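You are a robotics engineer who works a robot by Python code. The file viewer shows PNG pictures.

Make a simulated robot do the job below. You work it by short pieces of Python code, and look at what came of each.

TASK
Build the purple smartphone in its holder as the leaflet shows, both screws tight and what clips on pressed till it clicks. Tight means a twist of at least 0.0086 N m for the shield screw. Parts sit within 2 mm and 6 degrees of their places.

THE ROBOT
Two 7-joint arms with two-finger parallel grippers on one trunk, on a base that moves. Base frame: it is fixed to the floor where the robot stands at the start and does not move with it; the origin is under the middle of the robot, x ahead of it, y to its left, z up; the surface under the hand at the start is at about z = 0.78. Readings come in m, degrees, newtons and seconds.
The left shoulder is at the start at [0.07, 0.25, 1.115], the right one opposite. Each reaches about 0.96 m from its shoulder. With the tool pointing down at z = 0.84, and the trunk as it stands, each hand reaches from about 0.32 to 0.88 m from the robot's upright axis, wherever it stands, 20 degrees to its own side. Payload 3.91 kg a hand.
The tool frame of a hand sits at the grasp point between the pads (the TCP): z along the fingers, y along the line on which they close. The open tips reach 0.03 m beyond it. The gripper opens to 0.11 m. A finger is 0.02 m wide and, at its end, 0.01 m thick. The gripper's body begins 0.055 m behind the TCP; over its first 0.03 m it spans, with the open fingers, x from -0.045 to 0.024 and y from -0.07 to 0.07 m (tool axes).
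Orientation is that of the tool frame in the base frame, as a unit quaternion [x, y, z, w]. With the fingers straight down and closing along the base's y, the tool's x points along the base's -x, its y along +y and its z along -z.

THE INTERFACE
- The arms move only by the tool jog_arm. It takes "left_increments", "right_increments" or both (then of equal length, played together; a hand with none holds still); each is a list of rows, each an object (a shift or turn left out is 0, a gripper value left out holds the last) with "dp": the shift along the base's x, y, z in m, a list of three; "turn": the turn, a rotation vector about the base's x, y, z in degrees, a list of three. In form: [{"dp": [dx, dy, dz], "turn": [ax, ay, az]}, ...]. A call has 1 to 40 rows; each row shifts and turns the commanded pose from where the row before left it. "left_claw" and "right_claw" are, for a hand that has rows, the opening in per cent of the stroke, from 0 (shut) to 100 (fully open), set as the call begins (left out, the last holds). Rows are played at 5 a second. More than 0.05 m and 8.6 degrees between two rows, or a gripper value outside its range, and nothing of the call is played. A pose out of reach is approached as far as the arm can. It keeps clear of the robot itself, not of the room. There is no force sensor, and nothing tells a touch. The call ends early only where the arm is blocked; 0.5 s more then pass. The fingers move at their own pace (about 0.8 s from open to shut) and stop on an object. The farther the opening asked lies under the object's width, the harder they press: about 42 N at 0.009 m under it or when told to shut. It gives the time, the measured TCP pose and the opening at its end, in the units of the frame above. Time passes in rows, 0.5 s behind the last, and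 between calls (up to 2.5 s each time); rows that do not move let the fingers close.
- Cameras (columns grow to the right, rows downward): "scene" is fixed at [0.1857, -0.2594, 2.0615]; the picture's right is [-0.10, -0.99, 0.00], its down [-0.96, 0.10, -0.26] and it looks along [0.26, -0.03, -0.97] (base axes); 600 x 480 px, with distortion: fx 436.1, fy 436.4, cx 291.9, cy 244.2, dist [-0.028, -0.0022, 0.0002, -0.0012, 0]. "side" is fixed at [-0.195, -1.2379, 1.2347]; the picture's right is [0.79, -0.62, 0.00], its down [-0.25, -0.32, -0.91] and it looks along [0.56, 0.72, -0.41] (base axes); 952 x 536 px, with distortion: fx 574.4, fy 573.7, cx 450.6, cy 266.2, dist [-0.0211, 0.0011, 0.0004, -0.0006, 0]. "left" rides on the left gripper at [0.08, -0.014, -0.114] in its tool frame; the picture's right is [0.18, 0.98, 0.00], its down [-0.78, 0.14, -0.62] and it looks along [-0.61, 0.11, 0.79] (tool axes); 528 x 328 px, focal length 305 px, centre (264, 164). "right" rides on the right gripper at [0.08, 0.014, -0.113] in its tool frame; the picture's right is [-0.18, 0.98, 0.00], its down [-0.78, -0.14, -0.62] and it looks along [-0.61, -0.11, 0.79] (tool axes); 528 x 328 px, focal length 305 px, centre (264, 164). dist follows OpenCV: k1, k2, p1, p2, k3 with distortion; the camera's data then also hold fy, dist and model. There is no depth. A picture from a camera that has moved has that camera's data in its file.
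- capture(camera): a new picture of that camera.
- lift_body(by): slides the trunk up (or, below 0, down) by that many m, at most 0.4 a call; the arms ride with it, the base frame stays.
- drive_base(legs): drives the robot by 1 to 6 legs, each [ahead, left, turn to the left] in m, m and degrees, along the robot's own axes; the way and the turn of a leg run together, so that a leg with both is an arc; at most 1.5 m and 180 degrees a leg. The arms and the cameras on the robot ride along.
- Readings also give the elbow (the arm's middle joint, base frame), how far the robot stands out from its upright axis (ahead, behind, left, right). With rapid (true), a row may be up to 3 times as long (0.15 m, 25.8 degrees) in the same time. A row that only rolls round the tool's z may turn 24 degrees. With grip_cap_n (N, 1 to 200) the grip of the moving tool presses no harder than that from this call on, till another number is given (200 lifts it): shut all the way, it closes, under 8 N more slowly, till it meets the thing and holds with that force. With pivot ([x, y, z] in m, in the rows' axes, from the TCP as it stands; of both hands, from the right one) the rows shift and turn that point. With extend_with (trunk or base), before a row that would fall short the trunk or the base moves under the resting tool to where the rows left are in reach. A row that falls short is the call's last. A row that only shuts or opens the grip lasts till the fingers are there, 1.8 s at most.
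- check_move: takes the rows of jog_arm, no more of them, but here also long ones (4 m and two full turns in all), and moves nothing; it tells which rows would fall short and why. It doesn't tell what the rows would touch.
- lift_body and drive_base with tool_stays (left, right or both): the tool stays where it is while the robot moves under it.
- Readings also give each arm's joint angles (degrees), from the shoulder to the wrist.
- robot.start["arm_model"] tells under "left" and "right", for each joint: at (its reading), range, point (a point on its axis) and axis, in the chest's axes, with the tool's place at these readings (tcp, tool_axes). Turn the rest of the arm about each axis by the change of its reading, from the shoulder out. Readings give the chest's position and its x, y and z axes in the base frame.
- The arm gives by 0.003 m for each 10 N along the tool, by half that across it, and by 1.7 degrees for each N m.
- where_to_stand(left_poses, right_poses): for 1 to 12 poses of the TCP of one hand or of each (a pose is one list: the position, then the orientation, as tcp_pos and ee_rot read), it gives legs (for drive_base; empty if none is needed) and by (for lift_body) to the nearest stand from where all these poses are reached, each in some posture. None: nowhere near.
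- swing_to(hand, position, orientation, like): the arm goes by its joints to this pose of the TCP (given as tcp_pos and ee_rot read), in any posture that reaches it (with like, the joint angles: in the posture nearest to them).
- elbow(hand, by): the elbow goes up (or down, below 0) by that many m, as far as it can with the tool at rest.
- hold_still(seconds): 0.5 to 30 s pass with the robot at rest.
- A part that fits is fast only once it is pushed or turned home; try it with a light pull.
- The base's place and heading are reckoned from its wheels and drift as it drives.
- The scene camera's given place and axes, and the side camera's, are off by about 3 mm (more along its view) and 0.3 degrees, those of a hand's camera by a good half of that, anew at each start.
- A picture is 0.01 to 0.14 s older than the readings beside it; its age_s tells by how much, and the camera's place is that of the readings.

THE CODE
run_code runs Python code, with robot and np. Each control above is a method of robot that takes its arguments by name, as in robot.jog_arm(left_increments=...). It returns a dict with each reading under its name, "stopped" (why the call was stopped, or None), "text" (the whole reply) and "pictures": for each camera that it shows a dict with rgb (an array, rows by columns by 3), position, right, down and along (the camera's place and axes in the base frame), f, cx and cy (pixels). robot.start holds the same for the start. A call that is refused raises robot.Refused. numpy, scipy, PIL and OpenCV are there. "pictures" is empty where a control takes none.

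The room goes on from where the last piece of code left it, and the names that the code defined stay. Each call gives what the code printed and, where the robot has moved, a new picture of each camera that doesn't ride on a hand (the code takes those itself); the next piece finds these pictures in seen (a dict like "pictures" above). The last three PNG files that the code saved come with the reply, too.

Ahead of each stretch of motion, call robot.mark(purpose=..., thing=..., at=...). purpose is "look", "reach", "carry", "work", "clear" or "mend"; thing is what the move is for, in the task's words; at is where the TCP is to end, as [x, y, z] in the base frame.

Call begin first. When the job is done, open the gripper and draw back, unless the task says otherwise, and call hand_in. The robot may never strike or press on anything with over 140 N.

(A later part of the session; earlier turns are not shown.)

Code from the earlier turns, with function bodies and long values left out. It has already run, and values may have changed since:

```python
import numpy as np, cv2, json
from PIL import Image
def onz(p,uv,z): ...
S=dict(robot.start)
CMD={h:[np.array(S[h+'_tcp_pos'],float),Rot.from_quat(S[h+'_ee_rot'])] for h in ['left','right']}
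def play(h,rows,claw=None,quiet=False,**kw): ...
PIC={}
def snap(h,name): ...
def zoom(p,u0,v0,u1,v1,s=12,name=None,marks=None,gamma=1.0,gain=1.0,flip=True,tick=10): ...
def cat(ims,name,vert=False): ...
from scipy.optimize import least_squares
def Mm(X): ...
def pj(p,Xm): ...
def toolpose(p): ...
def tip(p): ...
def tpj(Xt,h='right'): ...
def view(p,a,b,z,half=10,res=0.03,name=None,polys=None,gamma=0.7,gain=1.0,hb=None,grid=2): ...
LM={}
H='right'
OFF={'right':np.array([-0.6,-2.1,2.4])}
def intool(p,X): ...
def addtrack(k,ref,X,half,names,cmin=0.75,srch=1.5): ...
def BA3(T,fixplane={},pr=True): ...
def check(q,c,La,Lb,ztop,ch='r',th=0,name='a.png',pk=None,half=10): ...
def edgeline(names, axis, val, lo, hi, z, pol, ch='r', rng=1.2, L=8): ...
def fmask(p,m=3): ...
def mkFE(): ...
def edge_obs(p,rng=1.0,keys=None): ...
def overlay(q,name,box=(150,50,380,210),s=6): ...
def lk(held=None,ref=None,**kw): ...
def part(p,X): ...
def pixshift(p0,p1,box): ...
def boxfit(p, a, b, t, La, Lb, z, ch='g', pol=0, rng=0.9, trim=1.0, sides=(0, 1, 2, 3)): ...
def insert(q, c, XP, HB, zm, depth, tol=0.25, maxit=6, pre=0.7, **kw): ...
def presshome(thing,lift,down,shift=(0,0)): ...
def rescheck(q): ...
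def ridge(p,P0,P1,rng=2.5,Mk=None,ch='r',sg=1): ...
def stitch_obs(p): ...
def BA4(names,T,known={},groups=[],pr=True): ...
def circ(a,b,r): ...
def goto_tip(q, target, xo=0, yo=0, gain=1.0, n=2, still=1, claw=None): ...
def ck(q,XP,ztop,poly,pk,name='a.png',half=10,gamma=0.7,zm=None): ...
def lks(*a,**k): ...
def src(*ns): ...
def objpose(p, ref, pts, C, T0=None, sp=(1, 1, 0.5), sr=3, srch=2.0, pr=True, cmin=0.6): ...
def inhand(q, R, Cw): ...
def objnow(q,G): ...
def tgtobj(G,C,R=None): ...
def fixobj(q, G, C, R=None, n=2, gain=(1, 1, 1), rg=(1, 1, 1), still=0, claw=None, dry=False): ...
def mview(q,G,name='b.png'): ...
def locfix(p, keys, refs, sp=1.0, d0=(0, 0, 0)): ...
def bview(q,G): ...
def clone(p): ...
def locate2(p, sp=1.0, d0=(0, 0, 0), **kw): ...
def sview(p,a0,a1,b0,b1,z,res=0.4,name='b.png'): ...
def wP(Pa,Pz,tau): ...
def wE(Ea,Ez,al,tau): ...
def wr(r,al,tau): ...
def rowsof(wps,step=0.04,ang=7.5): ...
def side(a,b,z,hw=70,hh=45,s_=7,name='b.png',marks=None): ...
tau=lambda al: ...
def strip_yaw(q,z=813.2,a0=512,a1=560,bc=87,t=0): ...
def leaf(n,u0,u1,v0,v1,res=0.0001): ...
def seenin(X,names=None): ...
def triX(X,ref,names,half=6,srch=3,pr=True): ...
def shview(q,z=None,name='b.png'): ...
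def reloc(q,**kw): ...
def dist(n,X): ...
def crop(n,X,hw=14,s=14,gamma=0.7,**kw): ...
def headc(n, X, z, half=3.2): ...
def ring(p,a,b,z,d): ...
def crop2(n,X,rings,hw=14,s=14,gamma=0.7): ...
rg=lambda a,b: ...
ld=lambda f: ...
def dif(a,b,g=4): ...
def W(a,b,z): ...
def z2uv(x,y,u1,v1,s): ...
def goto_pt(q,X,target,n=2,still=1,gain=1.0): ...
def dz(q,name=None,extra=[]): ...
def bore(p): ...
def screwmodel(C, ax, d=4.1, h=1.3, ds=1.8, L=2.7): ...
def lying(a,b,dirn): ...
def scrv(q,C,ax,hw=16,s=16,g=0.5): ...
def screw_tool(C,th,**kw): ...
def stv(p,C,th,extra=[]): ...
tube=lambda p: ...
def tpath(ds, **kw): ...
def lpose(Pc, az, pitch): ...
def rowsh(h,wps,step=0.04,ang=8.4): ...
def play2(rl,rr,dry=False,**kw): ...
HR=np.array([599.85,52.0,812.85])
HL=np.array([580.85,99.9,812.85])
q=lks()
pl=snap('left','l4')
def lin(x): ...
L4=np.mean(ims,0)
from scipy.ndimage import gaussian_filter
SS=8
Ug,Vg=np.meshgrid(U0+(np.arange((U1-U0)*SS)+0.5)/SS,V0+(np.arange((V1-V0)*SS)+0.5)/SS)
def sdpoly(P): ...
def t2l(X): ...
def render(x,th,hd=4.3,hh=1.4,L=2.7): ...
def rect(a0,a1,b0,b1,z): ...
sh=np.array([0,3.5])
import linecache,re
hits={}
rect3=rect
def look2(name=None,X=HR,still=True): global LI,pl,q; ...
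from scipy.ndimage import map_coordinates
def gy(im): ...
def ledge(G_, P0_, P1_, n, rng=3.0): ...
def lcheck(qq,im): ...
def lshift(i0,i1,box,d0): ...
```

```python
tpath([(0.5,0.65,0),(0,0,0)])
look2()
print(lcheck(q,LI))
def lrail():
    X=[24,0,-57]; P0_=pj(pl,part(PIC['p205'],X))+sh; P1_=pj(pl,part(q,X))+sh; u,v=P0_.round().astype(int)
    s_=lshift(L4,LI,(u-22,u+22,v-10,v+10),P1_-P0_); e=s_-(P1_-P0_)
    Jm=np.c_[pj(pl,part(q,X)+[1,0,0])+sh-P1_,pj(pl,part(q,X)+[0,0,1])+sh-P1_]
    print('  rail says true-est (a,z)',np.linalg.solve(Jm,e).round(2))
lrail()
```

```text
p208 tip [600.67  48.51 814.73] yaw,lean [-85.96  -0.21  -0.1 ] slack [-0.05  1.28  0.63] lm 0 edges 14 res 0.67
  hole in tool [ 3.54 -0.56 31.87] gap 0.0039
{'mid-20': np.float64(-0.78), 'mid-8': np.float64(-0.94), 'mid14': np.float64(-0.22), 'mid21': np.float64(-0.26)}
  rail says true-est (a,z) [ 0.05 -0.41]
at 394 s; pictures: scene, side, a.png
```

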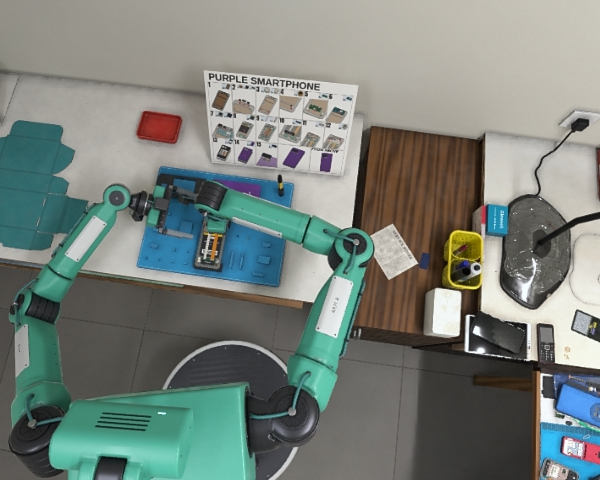

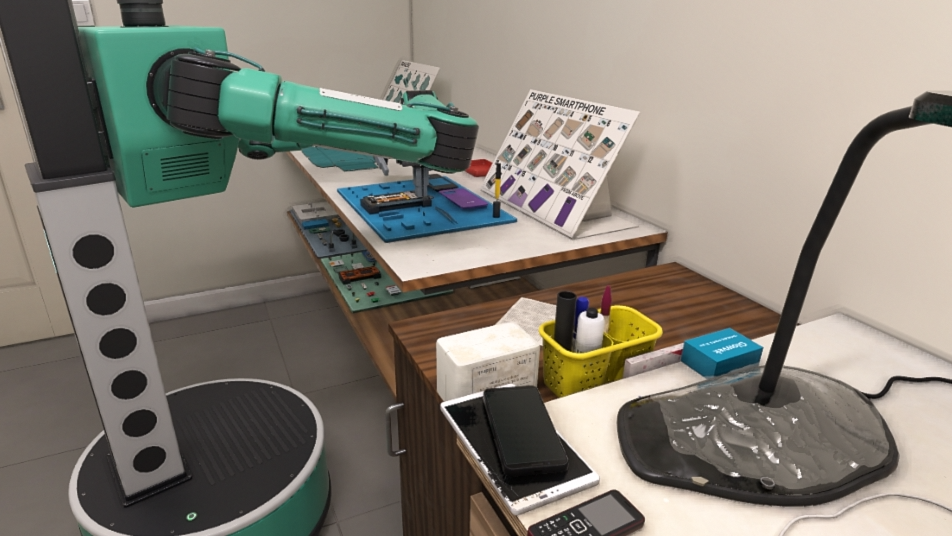

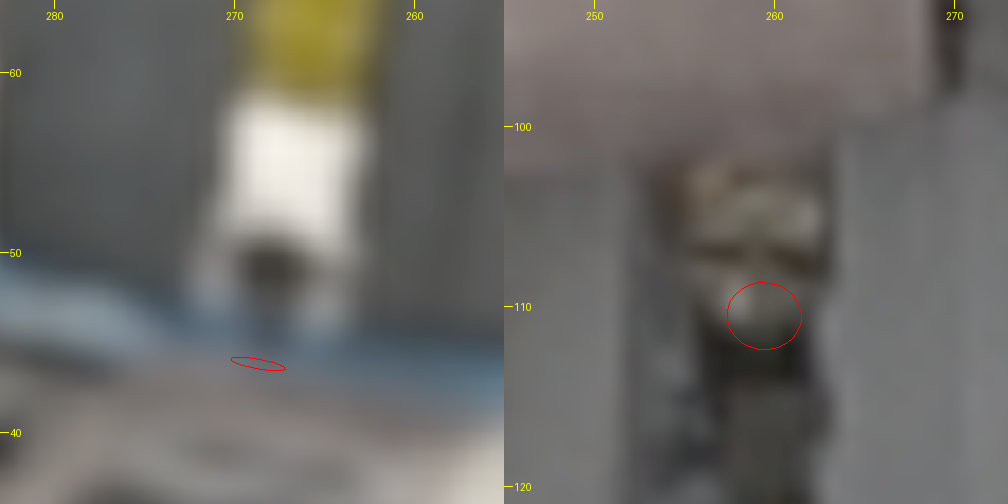

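```python
print(OFF[H]); OFF[H]=OFF[H]+[-0.2,-1.6,0.7]; q['off']=OFF[H].copy(); reloc(q); print(intool(q,HR).round(2)); lrail(); print(lcheck(q,LI))
p=PIC['p207']; p['off']=OFF[H].copy(); reloc(p); print(intool(p,HR).round(2))
print([(k,np.round(c,2)) for k,X,uv,c in q['lo']])
Image.fromarray(q['rgb'][:200,60:460]).resize((1200,600),Image.BICUBIC).save('a.png')
```

```text
[ 1.  -0.5  1.8]
 located: shift [ 0.15 -0.42  0.1 ] rot [-0.84  0.21  0.03] sd [0.03 0.09 0.14] lm ['lark', 'kb1', 'kb2', 'kli', 'kmic', 'kvib', 'kmic_9', 'kvib_9', 'kb3b_9', 'kb4_9', 'kb1_9', 'kb2_9', 'kli_9', 'lensB', 'lensS', 'sens', 'earp', 'fcam', 'shb1', 'shb2', 'shb3'] edges 29 med res 0.29
  tip [600.67  45.21 814.9 ] lean [-85.97  -0.21  -0.84] slack [ 0.15 -0.42  0.1 ]
[ 6.86 -0.34 31.95]
  rail says true-est (a,z) [0.19 0.25]
{'mid-20': np.float64(-0.6), 'mid-8': np.float64(-0.82), 'mid14': np.float64(-0.04), 'mid21': np.float64(-0.04)}
 located: shift [-0.18 -0.1  -0.04] rot [-0.8   0.22  0.05] sd [0.03 0.09 0.14] lm ['lark', 'kb1', 'kb2', 'kli', 'kmic', 'kvib', 'kmic_9', 'kvib_9', 'kb3b_9', 'kb4_9', 'kb1_9', 'kb2_9', 'kli_9', 'lensB', 'lensS', 'sens', 'earp', 'fcam', 'shb1', 'shb2', 'shb3'] edges 29 med res 0.37
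  tip [599.72  44.98 814.76] lean [-85.95  -0.22  -0.8 ] slack [-0.18 -0.1  -0.04]
[ 7.02  0.63 31.81]
[('lark', np.float32(0.99)), ('kb1', np.float32(1.0)), ('kb2', np.float32(0.99)), ('kli', np.float32(0.96)), ('kmic', np.float32(0.81)), ('kvib', np.float32(0.9)), ('kmic_9', np.float32(0.93)), ('kvib_9', np.float32(0.95)), ('kb3b_9', np.float32(0.99)), ('kb4_9', np.float32(0.99)), ('kb1_9', np.float32(1.0)), ('kb2_9', np.float32(0.99)), ('kli_9', np.float32(0.96)), ('lensB', np.float32(0.96)), ('lensS', np.float32(0.98)), ('sens', np.float32(0.92)), ('earp', np.float32(0.94)), ('fcam', np.float32(0.9)), ('shb1', np.float32(0.97)), ('shb2', np.float32(0.99)), ('shb3', np.float32(0.98))]
at 394 s; pictures: a.png
```

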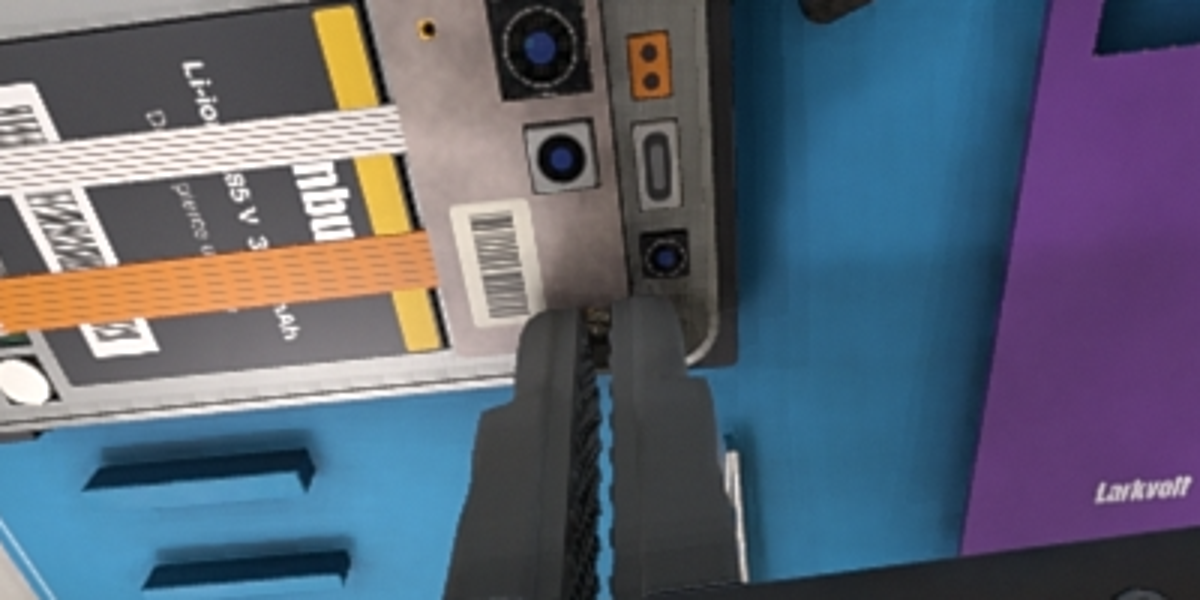

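```python
tpath([(0.25,-0.15,-0.5),(0,0,-0.45),(0,0,0)])
look2(); lrail(); print(lcheck(q,LI))
```

```text
p209 tip [600.42  46.32 813.86] yaw,lean [-85.97  -0.24  -0.8 ] slack [0.07 0.45 0.01] lm 21 edges 28 res 0.36
  hole in tool [ 5.72 -0.17 30.93] gap 0.0039
  rail says true-est (a,z) [0.36 0.47]
{'mid-20': np.float64(-0.57), 'mid-8': np.float64(-0.76), 'mid14': np.float64(-0.06), 'mid21': np.float64(-0.06)}
at 395 s; pictures: scene, side, a.png
```

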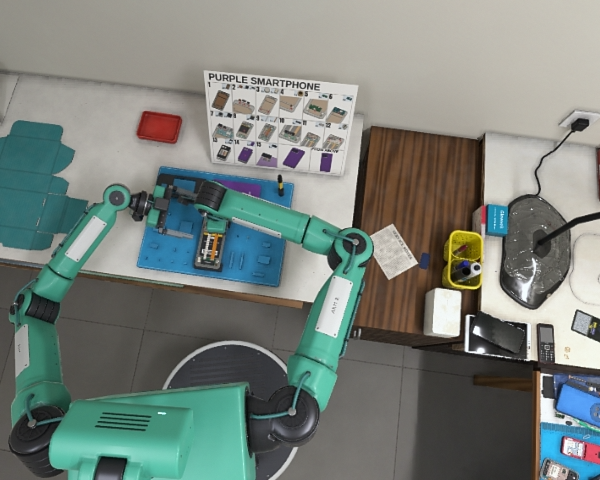

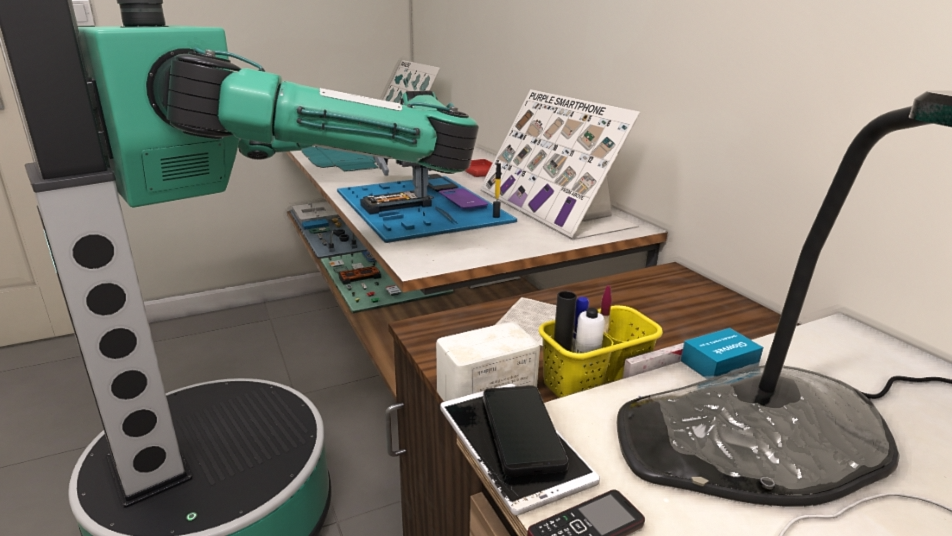

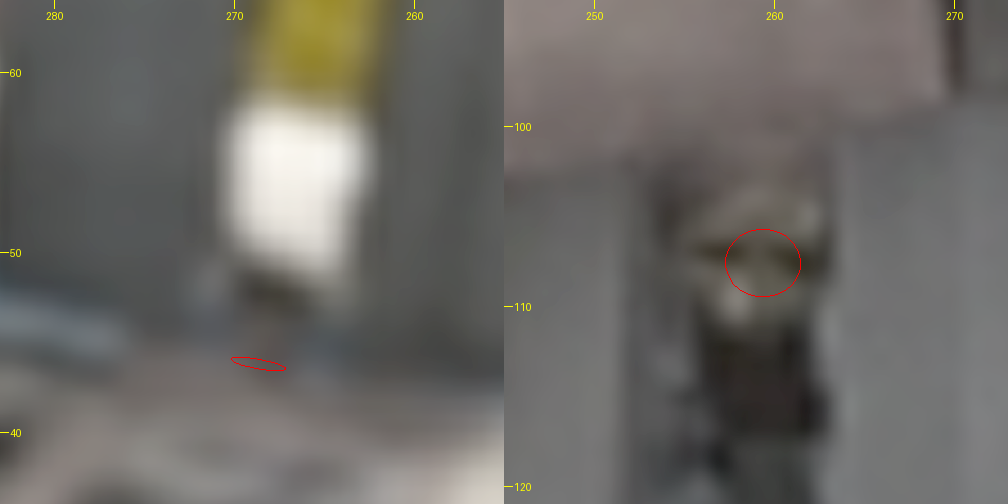

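```python
tpath([(-0.8,0,0),(0,0,-0.35),(0,0,0)])
look2(); lrail(); print(lcheck(q,LI))
```

```text
p210 tip [600.48  45.4  813.89] yaw,lean [-85.99  -0.24  -0.87] slack [0.08 0.33 0.4 ] lm 21 edges 28 res 0.28
  hole in tool [ 6.64 -0.16 30.95] gap 0.0039
  rail says true-est (a,z) [0.27 0.46]
{'mid-20': np.float64(-0.57), 'mid-8': np.float64(-0.75), 'mid14': np.float64(-0.03), 'mid21': np.float64(-0.04)}
at 397 s; pictures: scene, side, a.png
```

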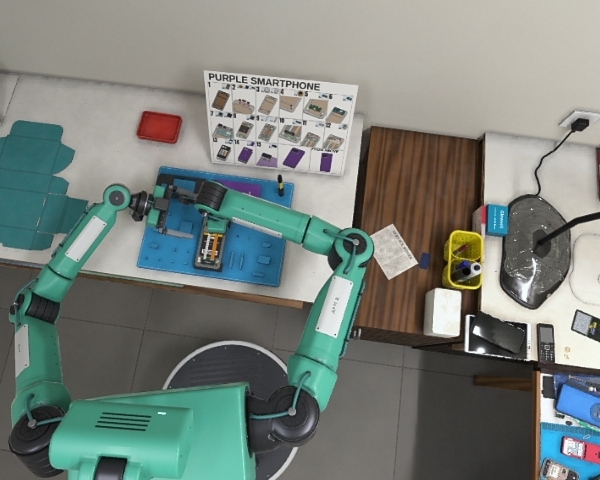

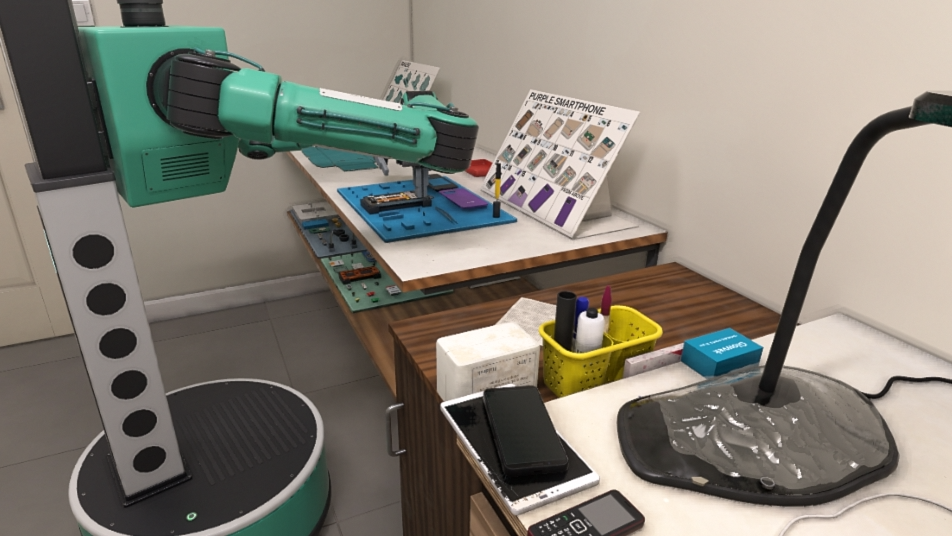

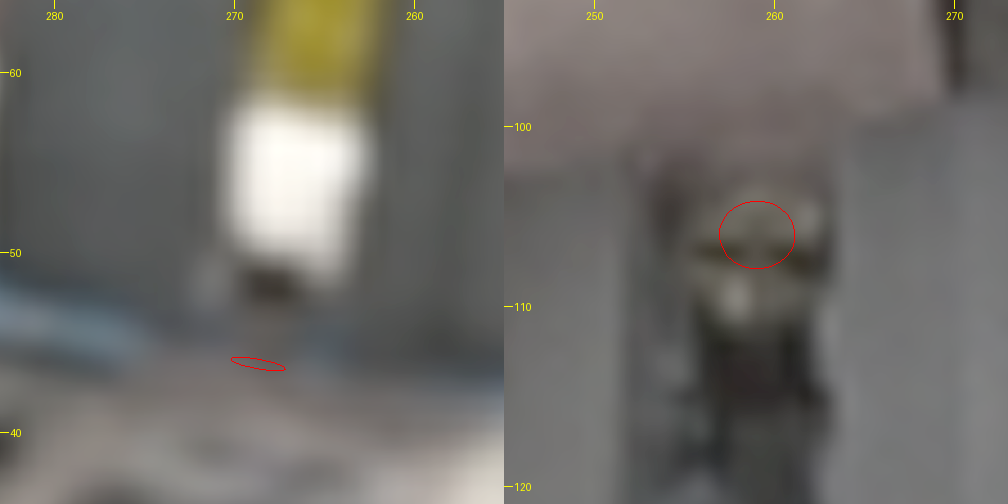

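```python
tpath([(0,0,-0.4),(0,0,-0.4),(0,0,0)])
look2(); lrail(); print(lcheck(q,LI))
```

```text
p211 tip [600.42  45.61 813.11] yaw,lean [-85.98  -0.25  -0.83] slack [0.01 0.54 0.41] lm 21 edges 28 res 0.3
  hole in tool [ 6.42 -0.11 30.17] gap 0.0039
  rail says true-est (a,z) [0.34 0.59]
{'mid-20': np.float64(-0.59), 'mid-8': np.float64(-0.74), 'mid14': np.float64(-0.05), 'mid21': np.float64(-0.04)}
at 398 s; pictures: scene, side, a.png
```

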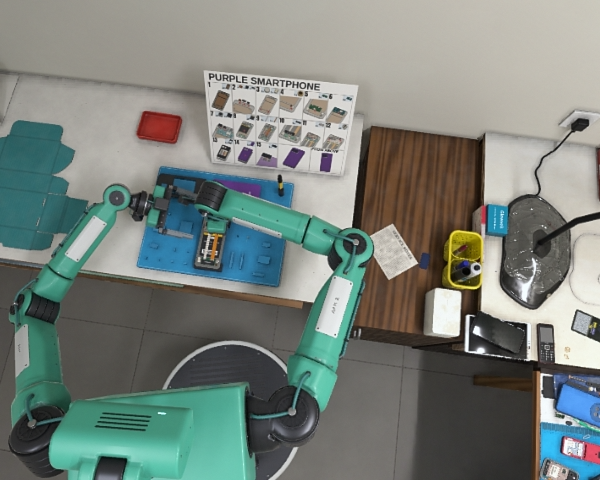

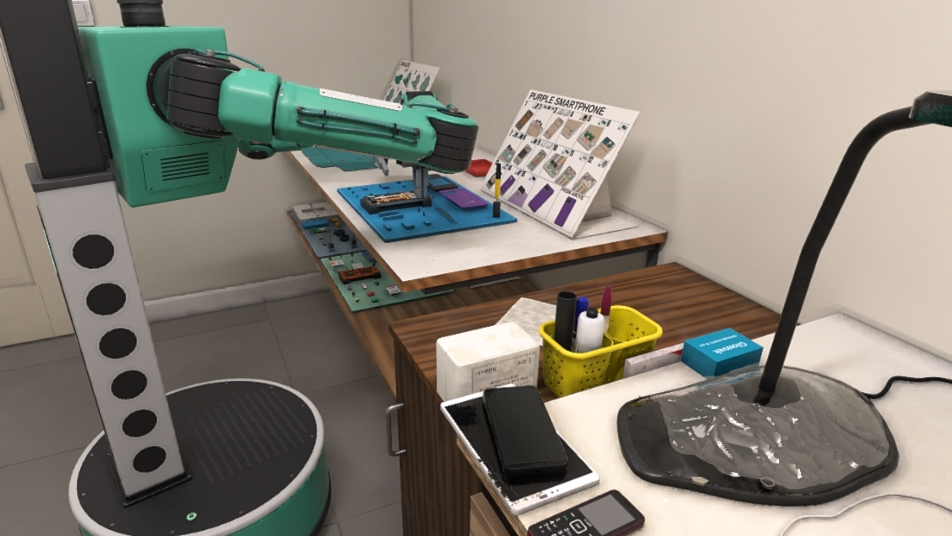

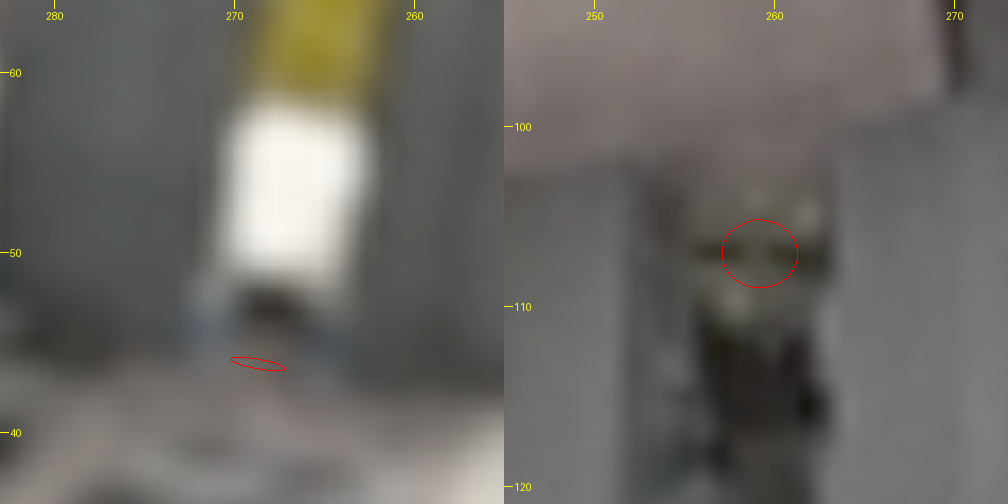

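```python
tpath([(-0.3,0,-0.25),(-0.4,0,0),(-0.4,0,0),(0,0,0)])
look2(); lrail(); print(lcheck(q,LI))
def ravg(n=6):
    return np.mean([snap('right','tmp')['rgb'].astype(float) for i in range(n)],0).astype('u1')
RA={}; RA[q['name']]=ravg()
cat([zoom(x,249,97,270,118,s=16,flip=False,gamma=0.6,gain=1.4) for x in (PIC['p207'],PIC['p211'],RA[q['name']])],'b.png')
```

```text
p212 tip [600.5   44.71 813.06] yaw,lean [-85.92  -0.24  -0.93] slack [0.02 0.73 0.62] lm 21 edges 29 res 0.43
  hole in tool [ 7.32 -0.13 30.1 ] gap 0.0041
  rail says true-est (a,z) [0.02 0.43]
{'mid-20': np.float64(-0.6), 'mid-8': np.float64(-0.75), 'mid14': np.float64(-0.08), 'mid21': np.float64(-0.07)}
at 399 s; pictures: scene, side, a.png, b.png
```

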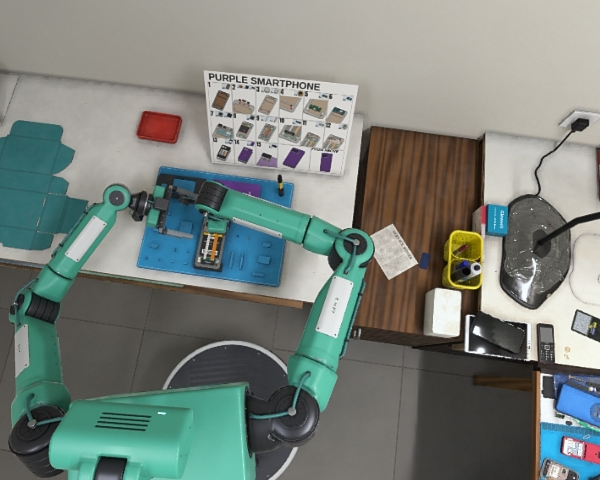

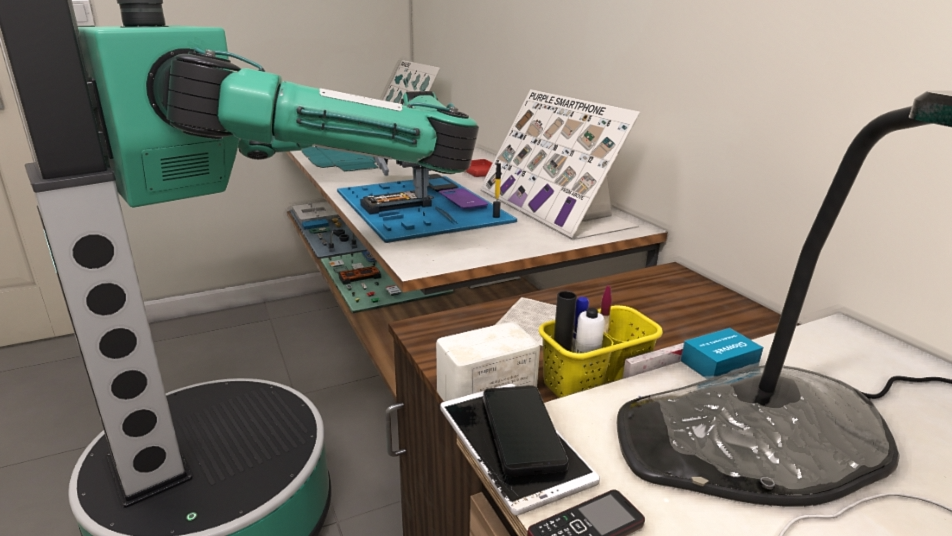

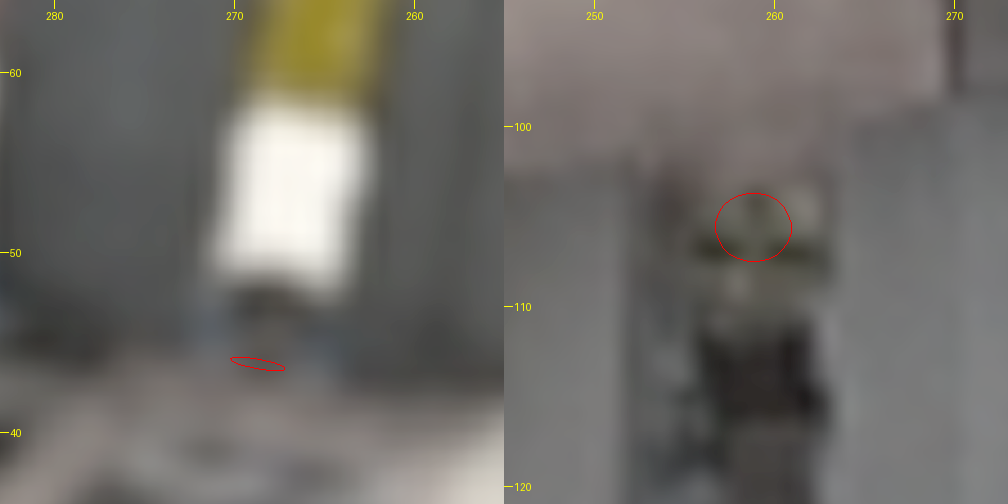

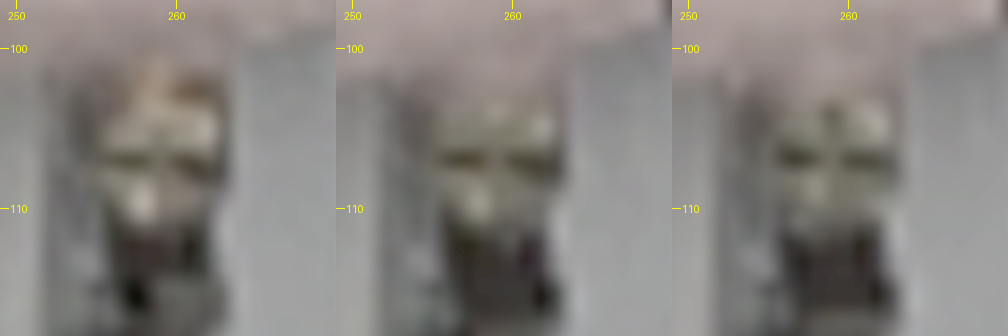

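```python
tpath([(-0.4,0,-0.1),(-0.4,0,0),(0,0,0)])
look2(); lrail(); print(lcheck(q,LI))
RA[q['name']]=ravg()
mk=[tpj(intool(q,[HR[0],HR[1],z]))[0] for z in (815.9,)]
cat([zoom(x,249,97,270,118,s=16,flip=False,gamma=0.6,gain=1.4) for x in (PIC['p211'],RA['p212'])]+[zoom(RA[q['name']],249,97,270,118,s=16,flip=False,gamma=0.6,gain=1.4,marks=mk)],'b.png')
print(mk,[(k,np.round((Mm(onz(q,uv,X[2]/1000))-X)[:2],2)) for k,X,uv,c in q['lo'] if k.startswith('shb')])
```

```text
p213 tip [600.57  43.99 812.59] yaw,lean [-85.92  -0.23  -0.95] slack [0.03 0.82 0.24] lm 21 edges 28 res 0.46
  hole in tool [ 8.03 -0.15 29.61] gap 0.0043
  rail says true-est (a,z) [0.37 0.6 ]
{'mid-20': np.float64(-0.65), 'mid-8': np.float64(-0.77), 'mid14': np.float64(-0.11), 'mid21': np.float64(-0.1)}
[array([258.4528, 107.7269])] [('shb1', array([ 0.37, -0.66])), ('shb2', array([ 0.34, -0.58])), ('shb3', array([ 0.37, -0.62]))]
at 401 s; pictures: scene, side, a.png, b.png
```

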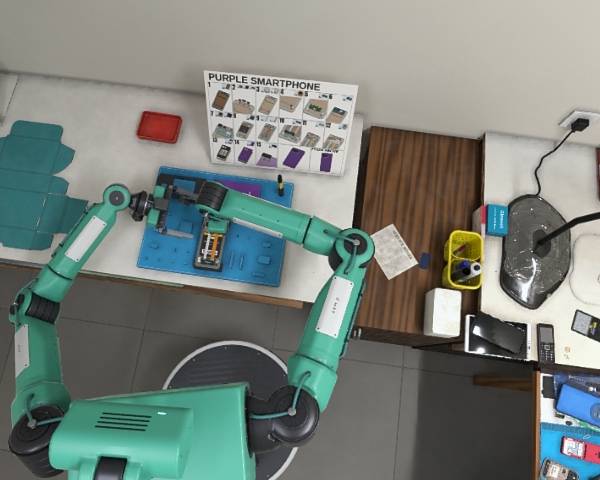

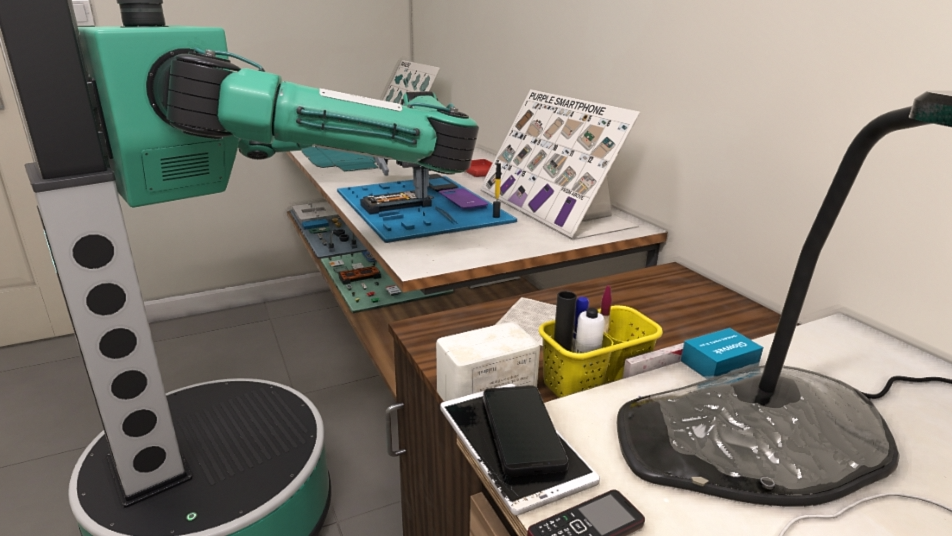

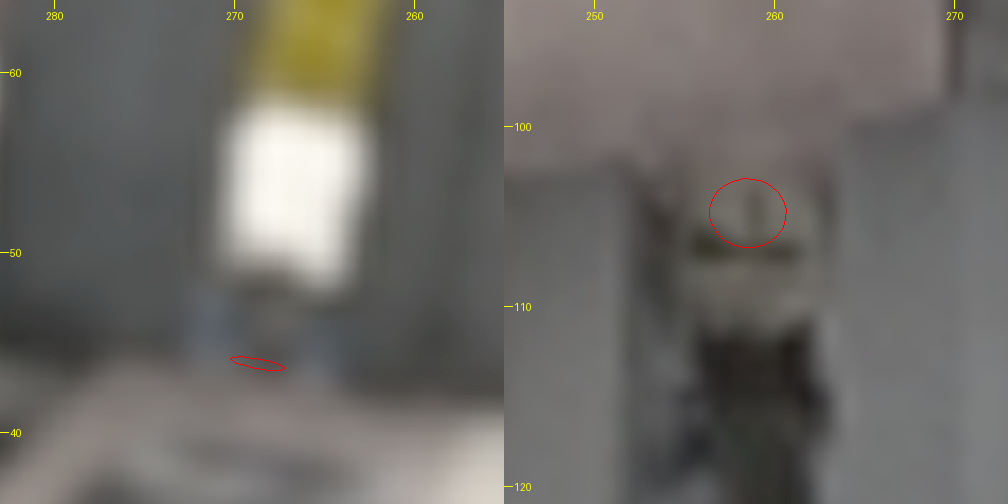

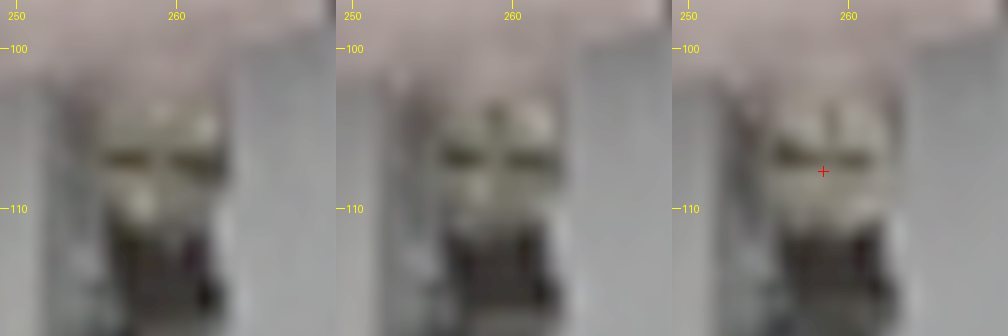

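```python
for n in ['p203','p204','p205','p207','p208','p209','p210','p211','p212','p213']:
    p=PIC[n]; print(n,np.mean([(Mm(onz(p,uv,X[2]/1000))-X)[:2] for k,X,uv,c in p['lo'] if k.startswith('shb')],0).round(2),np.mean([(Mm(onz(p,uv,X[2]/1000))-X)[:2] for k,X,uv,c in p['lo'] if k in ('lensS','fcam','earp','lensB')],0).round(2))
cat([crop2(n,HL,[(*HL,2.2)],hw=8,s=20) for n in ('p205','p211','p212','p213')],'a.png')
cat([view(PIC[n],590,80,812.85,half=20,hb=30,res=0.1) for n in ('p211','p213')],'b.png')
zoom(LI.astype('u1'),220,12,300,66,s=13,name='c.png')
```

```text
numpy/_core/fromnumeric.py:3860: RuntimeWarning: Mean of empty slice.
  return _methods._mean(a, axis=axis, dtype=dtype,
p203 nan [0.01 0.61]
p204 [ 0.03 -0.08] [0.08 0.6 ]
p205 [ 0.02 -0.02] [ 0.08 -0.03]
p207 [ 0.   -0.03] [0.08 0.44]
p208 [0.01 0.01] [0.09 0.4 ]
p209 [0.03 0.01] [0.09 0.41]
p210 [0.01 0.01] [0.06 0.04]
p211 [ 0.03 -0.02] [0.11 0.41]
p212 [ 0.22 -0.56] [ 0.09 -0.02]
p213 [ 0.36 -0.62] [ 0.09 -0.11]
at 401 s; pictures: a.png, b.png, c.png
```

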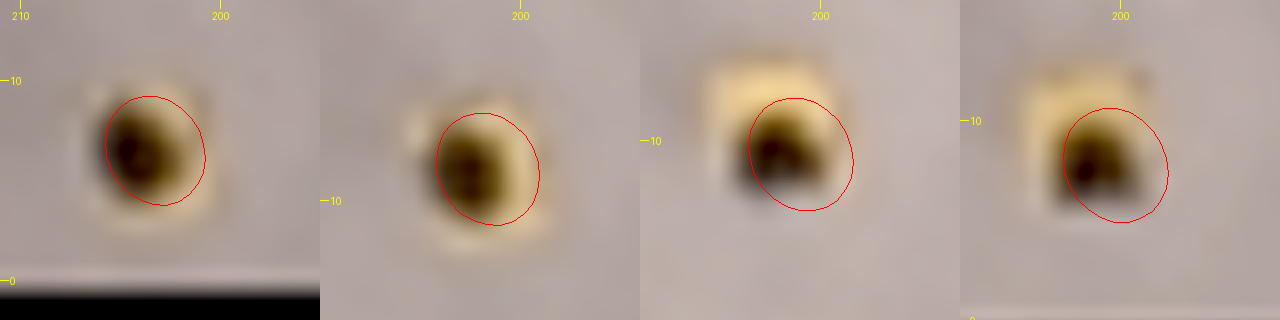

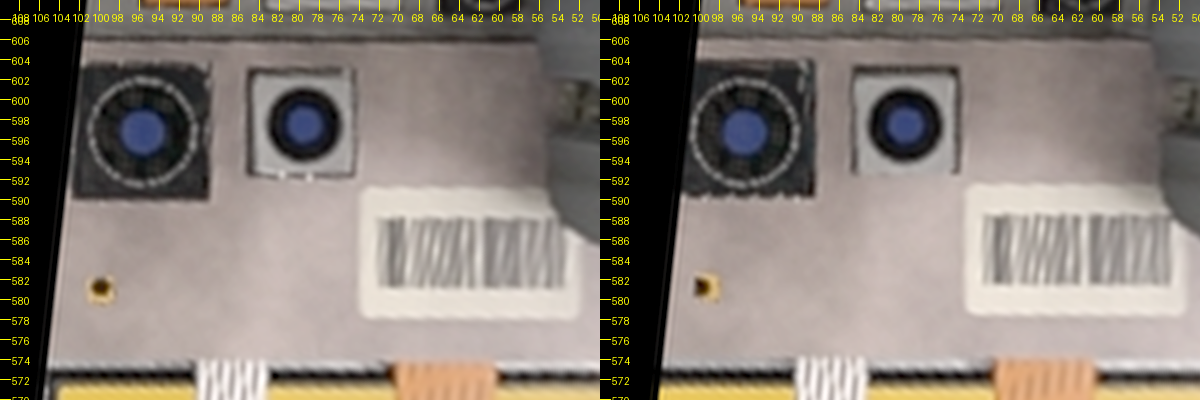

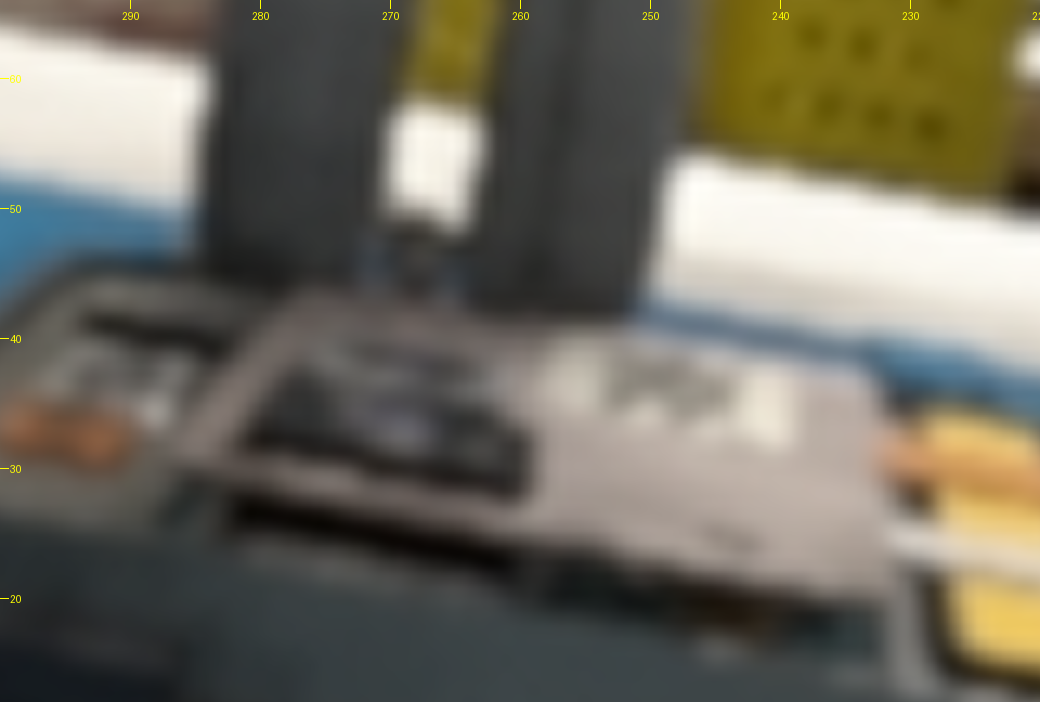

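```python
for k in ('shb1','shb2','shb3','shb4'): SHB=globals().get('SHB',{}); SHB[k]=LM.pop(k)
reloc(q); lrail()
def rend2(x,th,qq,U0,U1,V0,V1,C=None):
    global Ug,Vg
    Ug,Vg=np.meshgrid(U0+(np.arange((U1-U0)*SS)+0.5)/SS,V0+(np.arange((V1-V0)*SS)+0.5)/SS)
    a_,z_,fa,fz,gap,cw,cb,cp,cf,cs,cs2,e0,e1,sg,am=x; gm=2.3
    st=lambda e:np.clip(0.5+(Vg-(e+0.17*(Ug-268)))*SS/1.5,0,1)
    im=st(e0)*cw+(st(e1)-st(e0))*cb+(1-st(e1))*cp
    x_,R_=toolpose(qq)
    for s in (1,-1):
        P_=np.array([[xx,s*yy,zz] for xx in (-9.5,9.5) for yy in (gap/2,13) for zz in (10,30)])
        m=sdpoly(pj(pl,Mm(x_+R_.apply(P_/1000))+[fa,0,fz])+sh); im=im*(1-m)+m*cf
    ax=np.array([0,-np.cos(np.radians(th)),-np.sin(np.radians(th))]); C=np.array([a_,52.3,z_])
    r=screwmodel(C,ax,4.3,1.4,1.8,(z_-812.85)/np.sin(np.radians(th))-0.7); r0=screwmodel(C,ax,4.3,1.4,1.8,0)
    m=sdpoly(pj(pl,np.r_[r[2],r0[2]])+sh); im=im*(1-m)+m*cs2
    m=sdpoly(pj(pl,np.r_[r[0],r[1]])+sh); im=im*(1-m)+m*cs
    im=(np.clip(im,1,300)/255)**gm
    im=gaussian_filter(im,abs(sg)*SS,mode='nearest'); im=im.reshape(V1-V0,SS,U1-U0,SS).mean((1,3)); im=im**(1/gm)*255
    return im+am*(im-gaussian_filter(im,1.3,mode='nearest'))
outs=[]
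for n in ('p210','p211','p212','p213'):
  ob=gy(PIC['l_'+n]['rgb'])[38:58,256:280]
  for th in (60,90):
    x0=np.array([599.9,815.2,0,0.3,5.6,215,95,110,55,55,70,47.3,44,0.95,0.68]); sd=np.array([9,9,9,.5,.4,50,15,15,20,8,20,.5,.5,.1,.2])
    o=least_squares(lambda x:np.r_[(rend2(x,th,PIC[n],256,280,38,58)-ob)[3:15,5:19].ravel()/4,(x-x0)/sd],x0,x_scale=sd,max_nfev=30)
    print(n,th,round(o.cost,1),o.x.round(2)); 
  outs.append(np.r_[ob[::-1,::-1],rend2(o.x,th,PIC[n],256,280,38,58)[::-1,::-1]])
cat([Image.fromarray(np.clip(a_,0,255).astype('u1')).resize((240,400),Image.BICUBIC).convert('RGB') for a_ in outs],'a.png')
```

```text
located: shift [0.03 0.77 0.19] rot [-0.89  0.24  0.07] sd [0.03 0.09 0.14] lm ['lark', 'kb1', 'kb2', 'kli', 'kmic', 'kvib', 'kmic_9', 'kvib_9', 'kb3b_9', 'kb4_9', 'kb1_9', 'kb2_9', 'kli_9', 'lensB', 'lensS', 'sens', 'earp', 'fcam'] edges 28 med res 0.38
  tip [600.57  43.95 812.54] lean [-85.93  -0.24  -0.89] slack [0.03 0.77 0.19]
  rail says true-est (a,z) [0.35 0.66]
p210 60 199.3 [600.27 816.09  -0.16  -0.76   3.92 222.81  66.77  86.68  58.45  54.31  61.49  47.65  43.71   0.96   0.58]
p210 90 204.3 [600.41 816.83  -0.15  -0.73   4.03 219.82  59.51  86.31  58.53  50.89  57.54  48.95  44.08   0.93   0.54]
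p211 60 250.7 [599.83 815.25  -0.03  -0.3    4.3  242.09  79.59  85.45  50.36  36.06  67.15  45.41  43.82   0.74  -0.31]
p211 90 256.3 [599.86 815.85  -0.02  -0.29   4.53 243.45  53.18  86.43  49.11  17.87  42.92  46.68  44.61   0.46  -0.65]
p212 60 117.4 [599.98 815.34  -0.07  -0.37   4.43 241.81  78.09  89.24  52.37  49.52  41.45  47.26  42.75   0.81   0.1 ]
p212 90 161.2 [599.9  816.    -0.06  -0.29   4.62 239.29  60.37  87.11  51.27  42.44  47.31  47.22  43.98   0.72  -0.09]
p213 60 119.3 [600.2  815.77  -0.16  -0.1    4.16 237.68  73.74  92.88  52.72  61.12  25.96  48.72  42.95   0.92   0.3 ]
p213 90 138.6 [600.69 816.57  -0.14  -0.06   4.3  232.94  63.45  92.27  53.1   68.8   54.46  49.52  42.98   0.88   0.32]
at 401 s; pictures: a.png
```

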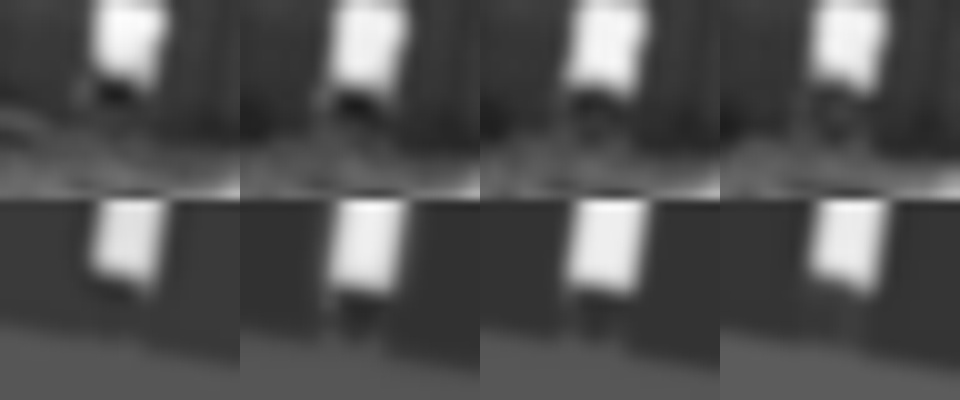

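```python
def lrail2(n):
    qq=PIC[n]; im=PIC['l_'+n]['rgb']; X=[24,0,-57]; P0_=pj(pl,part(PIC['p205'],X))+sh; P1_=pj(pl,part(qq,X))+sh; u,v=P0_.round().astype(int)
    s_=lshift(L4,im,(u-22,u+22,v-10,v+10),P1_-P0_); e=s_-(P1_-P0_)
    Jm=np.c_[pj(pl,part(qq,X)+[1,0,0])+sh-P1_,pj(pl,part(qq,X)+[0,0,1])+sh-P1_]
    return np.linalg.solve(Jm,e)
for n in ['p207','p208','p209','p210','p211','p212','p213']:
    qq=PIC[n]; G_=lin(gy(PIC['l_'+n]['rgb'])); zs=np.arange(821,811.9,-0.05); c=part(qq,[7.6,0,28]); out=[]
    for da in (-1.2,0,1.2):
        uv=pj(pl,np.c_[np.full(len(zs),c[0]+da-0.1),np.full(len(zs),52.3),zs])+sh
        pr=map_coordinates(G_,[uv[:,1]-0.5,uv[:,0]-0.5],order=3); w_=pr[:30].mean(); i=np.argmax(pr<0.5*w_); out.append(zs[i])
    print(n,'tipz',tip(qq)[2].round(2),'rail',lrail2(n).round(2),'cmd z',Mm(qq['cmd'][0])[2].round(2),'meas',Mm(qq['tcp']).round(2),'top',np.round(out,2))
cat([zoom(PIC['l_'+n],260,40,276,56,s=16,gamma=0.6,gain=1.2) for n in ('p210','p211','p212','p213')],'a.png')
LI2=np.mean([snap('left','tmp')['rgb'].astype(float) for i in range(24)],0)
zoom(LI2.astype('u1'),256,36,280,58,s=30,gamma=0.7,gain=1.6,name='b.png')
zoom(ravg(20),247,96,271,118,s=30,flip=False,gamma=0.9,gain=2.2,name='c.png')
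```

```text
p207 tipz 814.76 rail [0.01 0.17] cmd z 842.3 meas [599.74  45.99 843.8 ] top [818.35 818.6  818.6 ]
p208 tipz 814.9 rail [0.19 0.25] cmd z 842.3 meas [599.67  46.69 842.7 ] top [818.15 818.6  818.55]
p209 tipz 813.86 rail [0.35 0.47] cmd z 841.35 meas [600.    48.73 844.1 ] top [817.4  817.7  817.95]
p210 tipz 813.89 rail [0.26 0.46] cmd z 841.0 meas [600.94  47.   842.3 ] top [817.75 817.85 817.95]
p211 tipz 813.11 rail [0.34 0.59] cmd z 840.2 meas [600.45  46.88 842.8 ] top [817.15 817.   817.  ]
p212 tipz 813.06 rail [0.02 0.43] cmd z 839.95 meas [600.42  44.92 842.3 ] top [816.95 817.1  816.95]
p213 tipz 812.54 rail [0.35 0.65] cmd z 839.85 meas [600.69  45.91 841.1 ] top [817.2 817.5 817.6]
at 401 s; pictures: a.png, b.png, c.png
```

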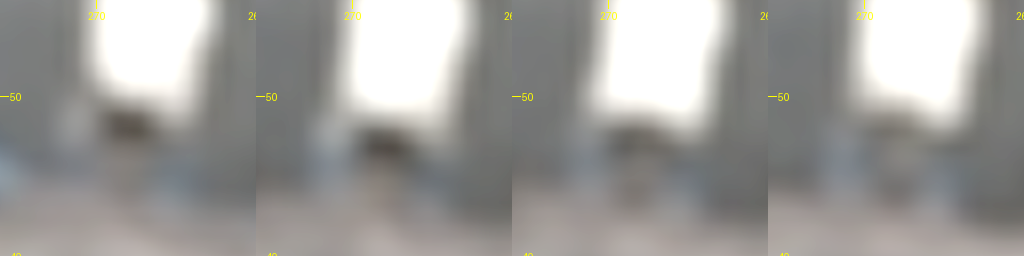

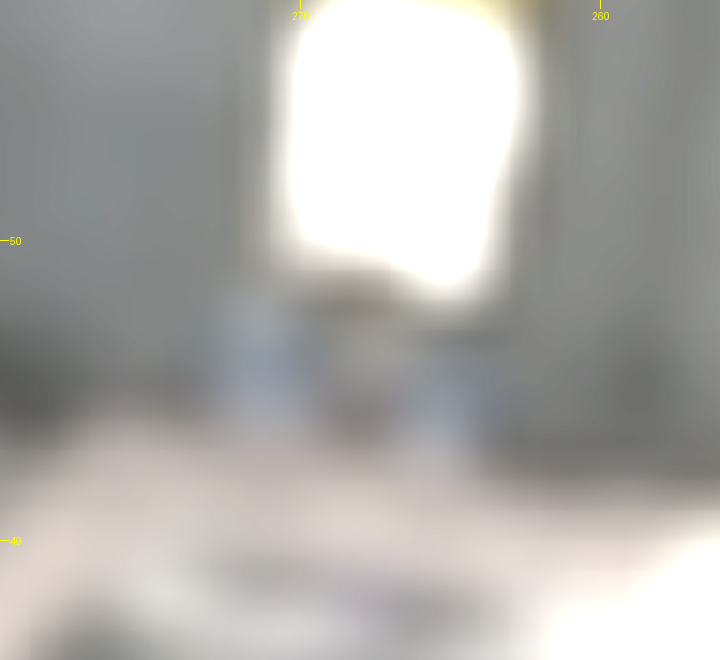

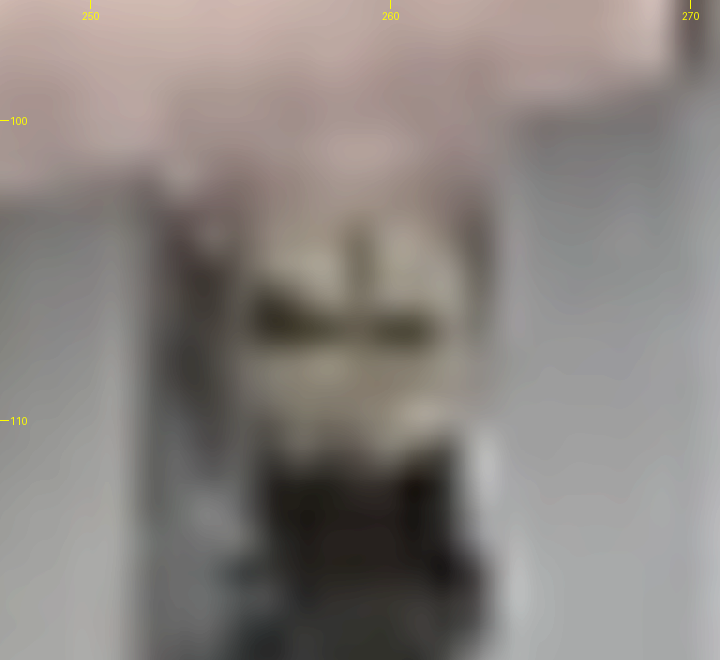

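```python
robot.mark(purpose='look',thing='screw',at=(CMD['left'][0]+[0,0,-0.011]).round(4).tolist())
play('left',[{'dp':[0,0,-0.0055]}]*2+[{'dp':[0,0,0]}]*2)
def lavg(n=16):
    ims=[snap('left','tmp') for i in range(n)]; p=dict(ims[0]); p['rgb']=np.mean([i['rgb'].astype(float) for i in ims],0).round().astype('u1'); return p
pl_old=pl; pl=lavg(); PIC['l5']=pl
u,v=(pj(pl,HR)+sh).round().astype(int); print(u,v,Mm(pl['position']))
zoom(pl,u-12,v-8,u+12,v+14,s=36,name='a.png',marks=[ring(pl,*HR,2.2)+sh])
zoom(pl,u-48,v-28,u+32,v+24,s=13,name='b.png',marks=[ring(pl,*HR,2.2)+sh,ring(pl,*HL,2.2)+sh,pj(pl,rect3(590.75,603.25,89.65,102.15,814.45))+sh])
```

```text
left t 401.4 pos [0.6175 0.001  0.864 ] err mm [0.5 0.3 0.7] rot err [-0.23  0.34 -0.08] gap 0.1102 stopped None
268 59 [583.6794 285.3643 840.3   ]
at 401 s; pictures: scene, side, a.png, b.png
```

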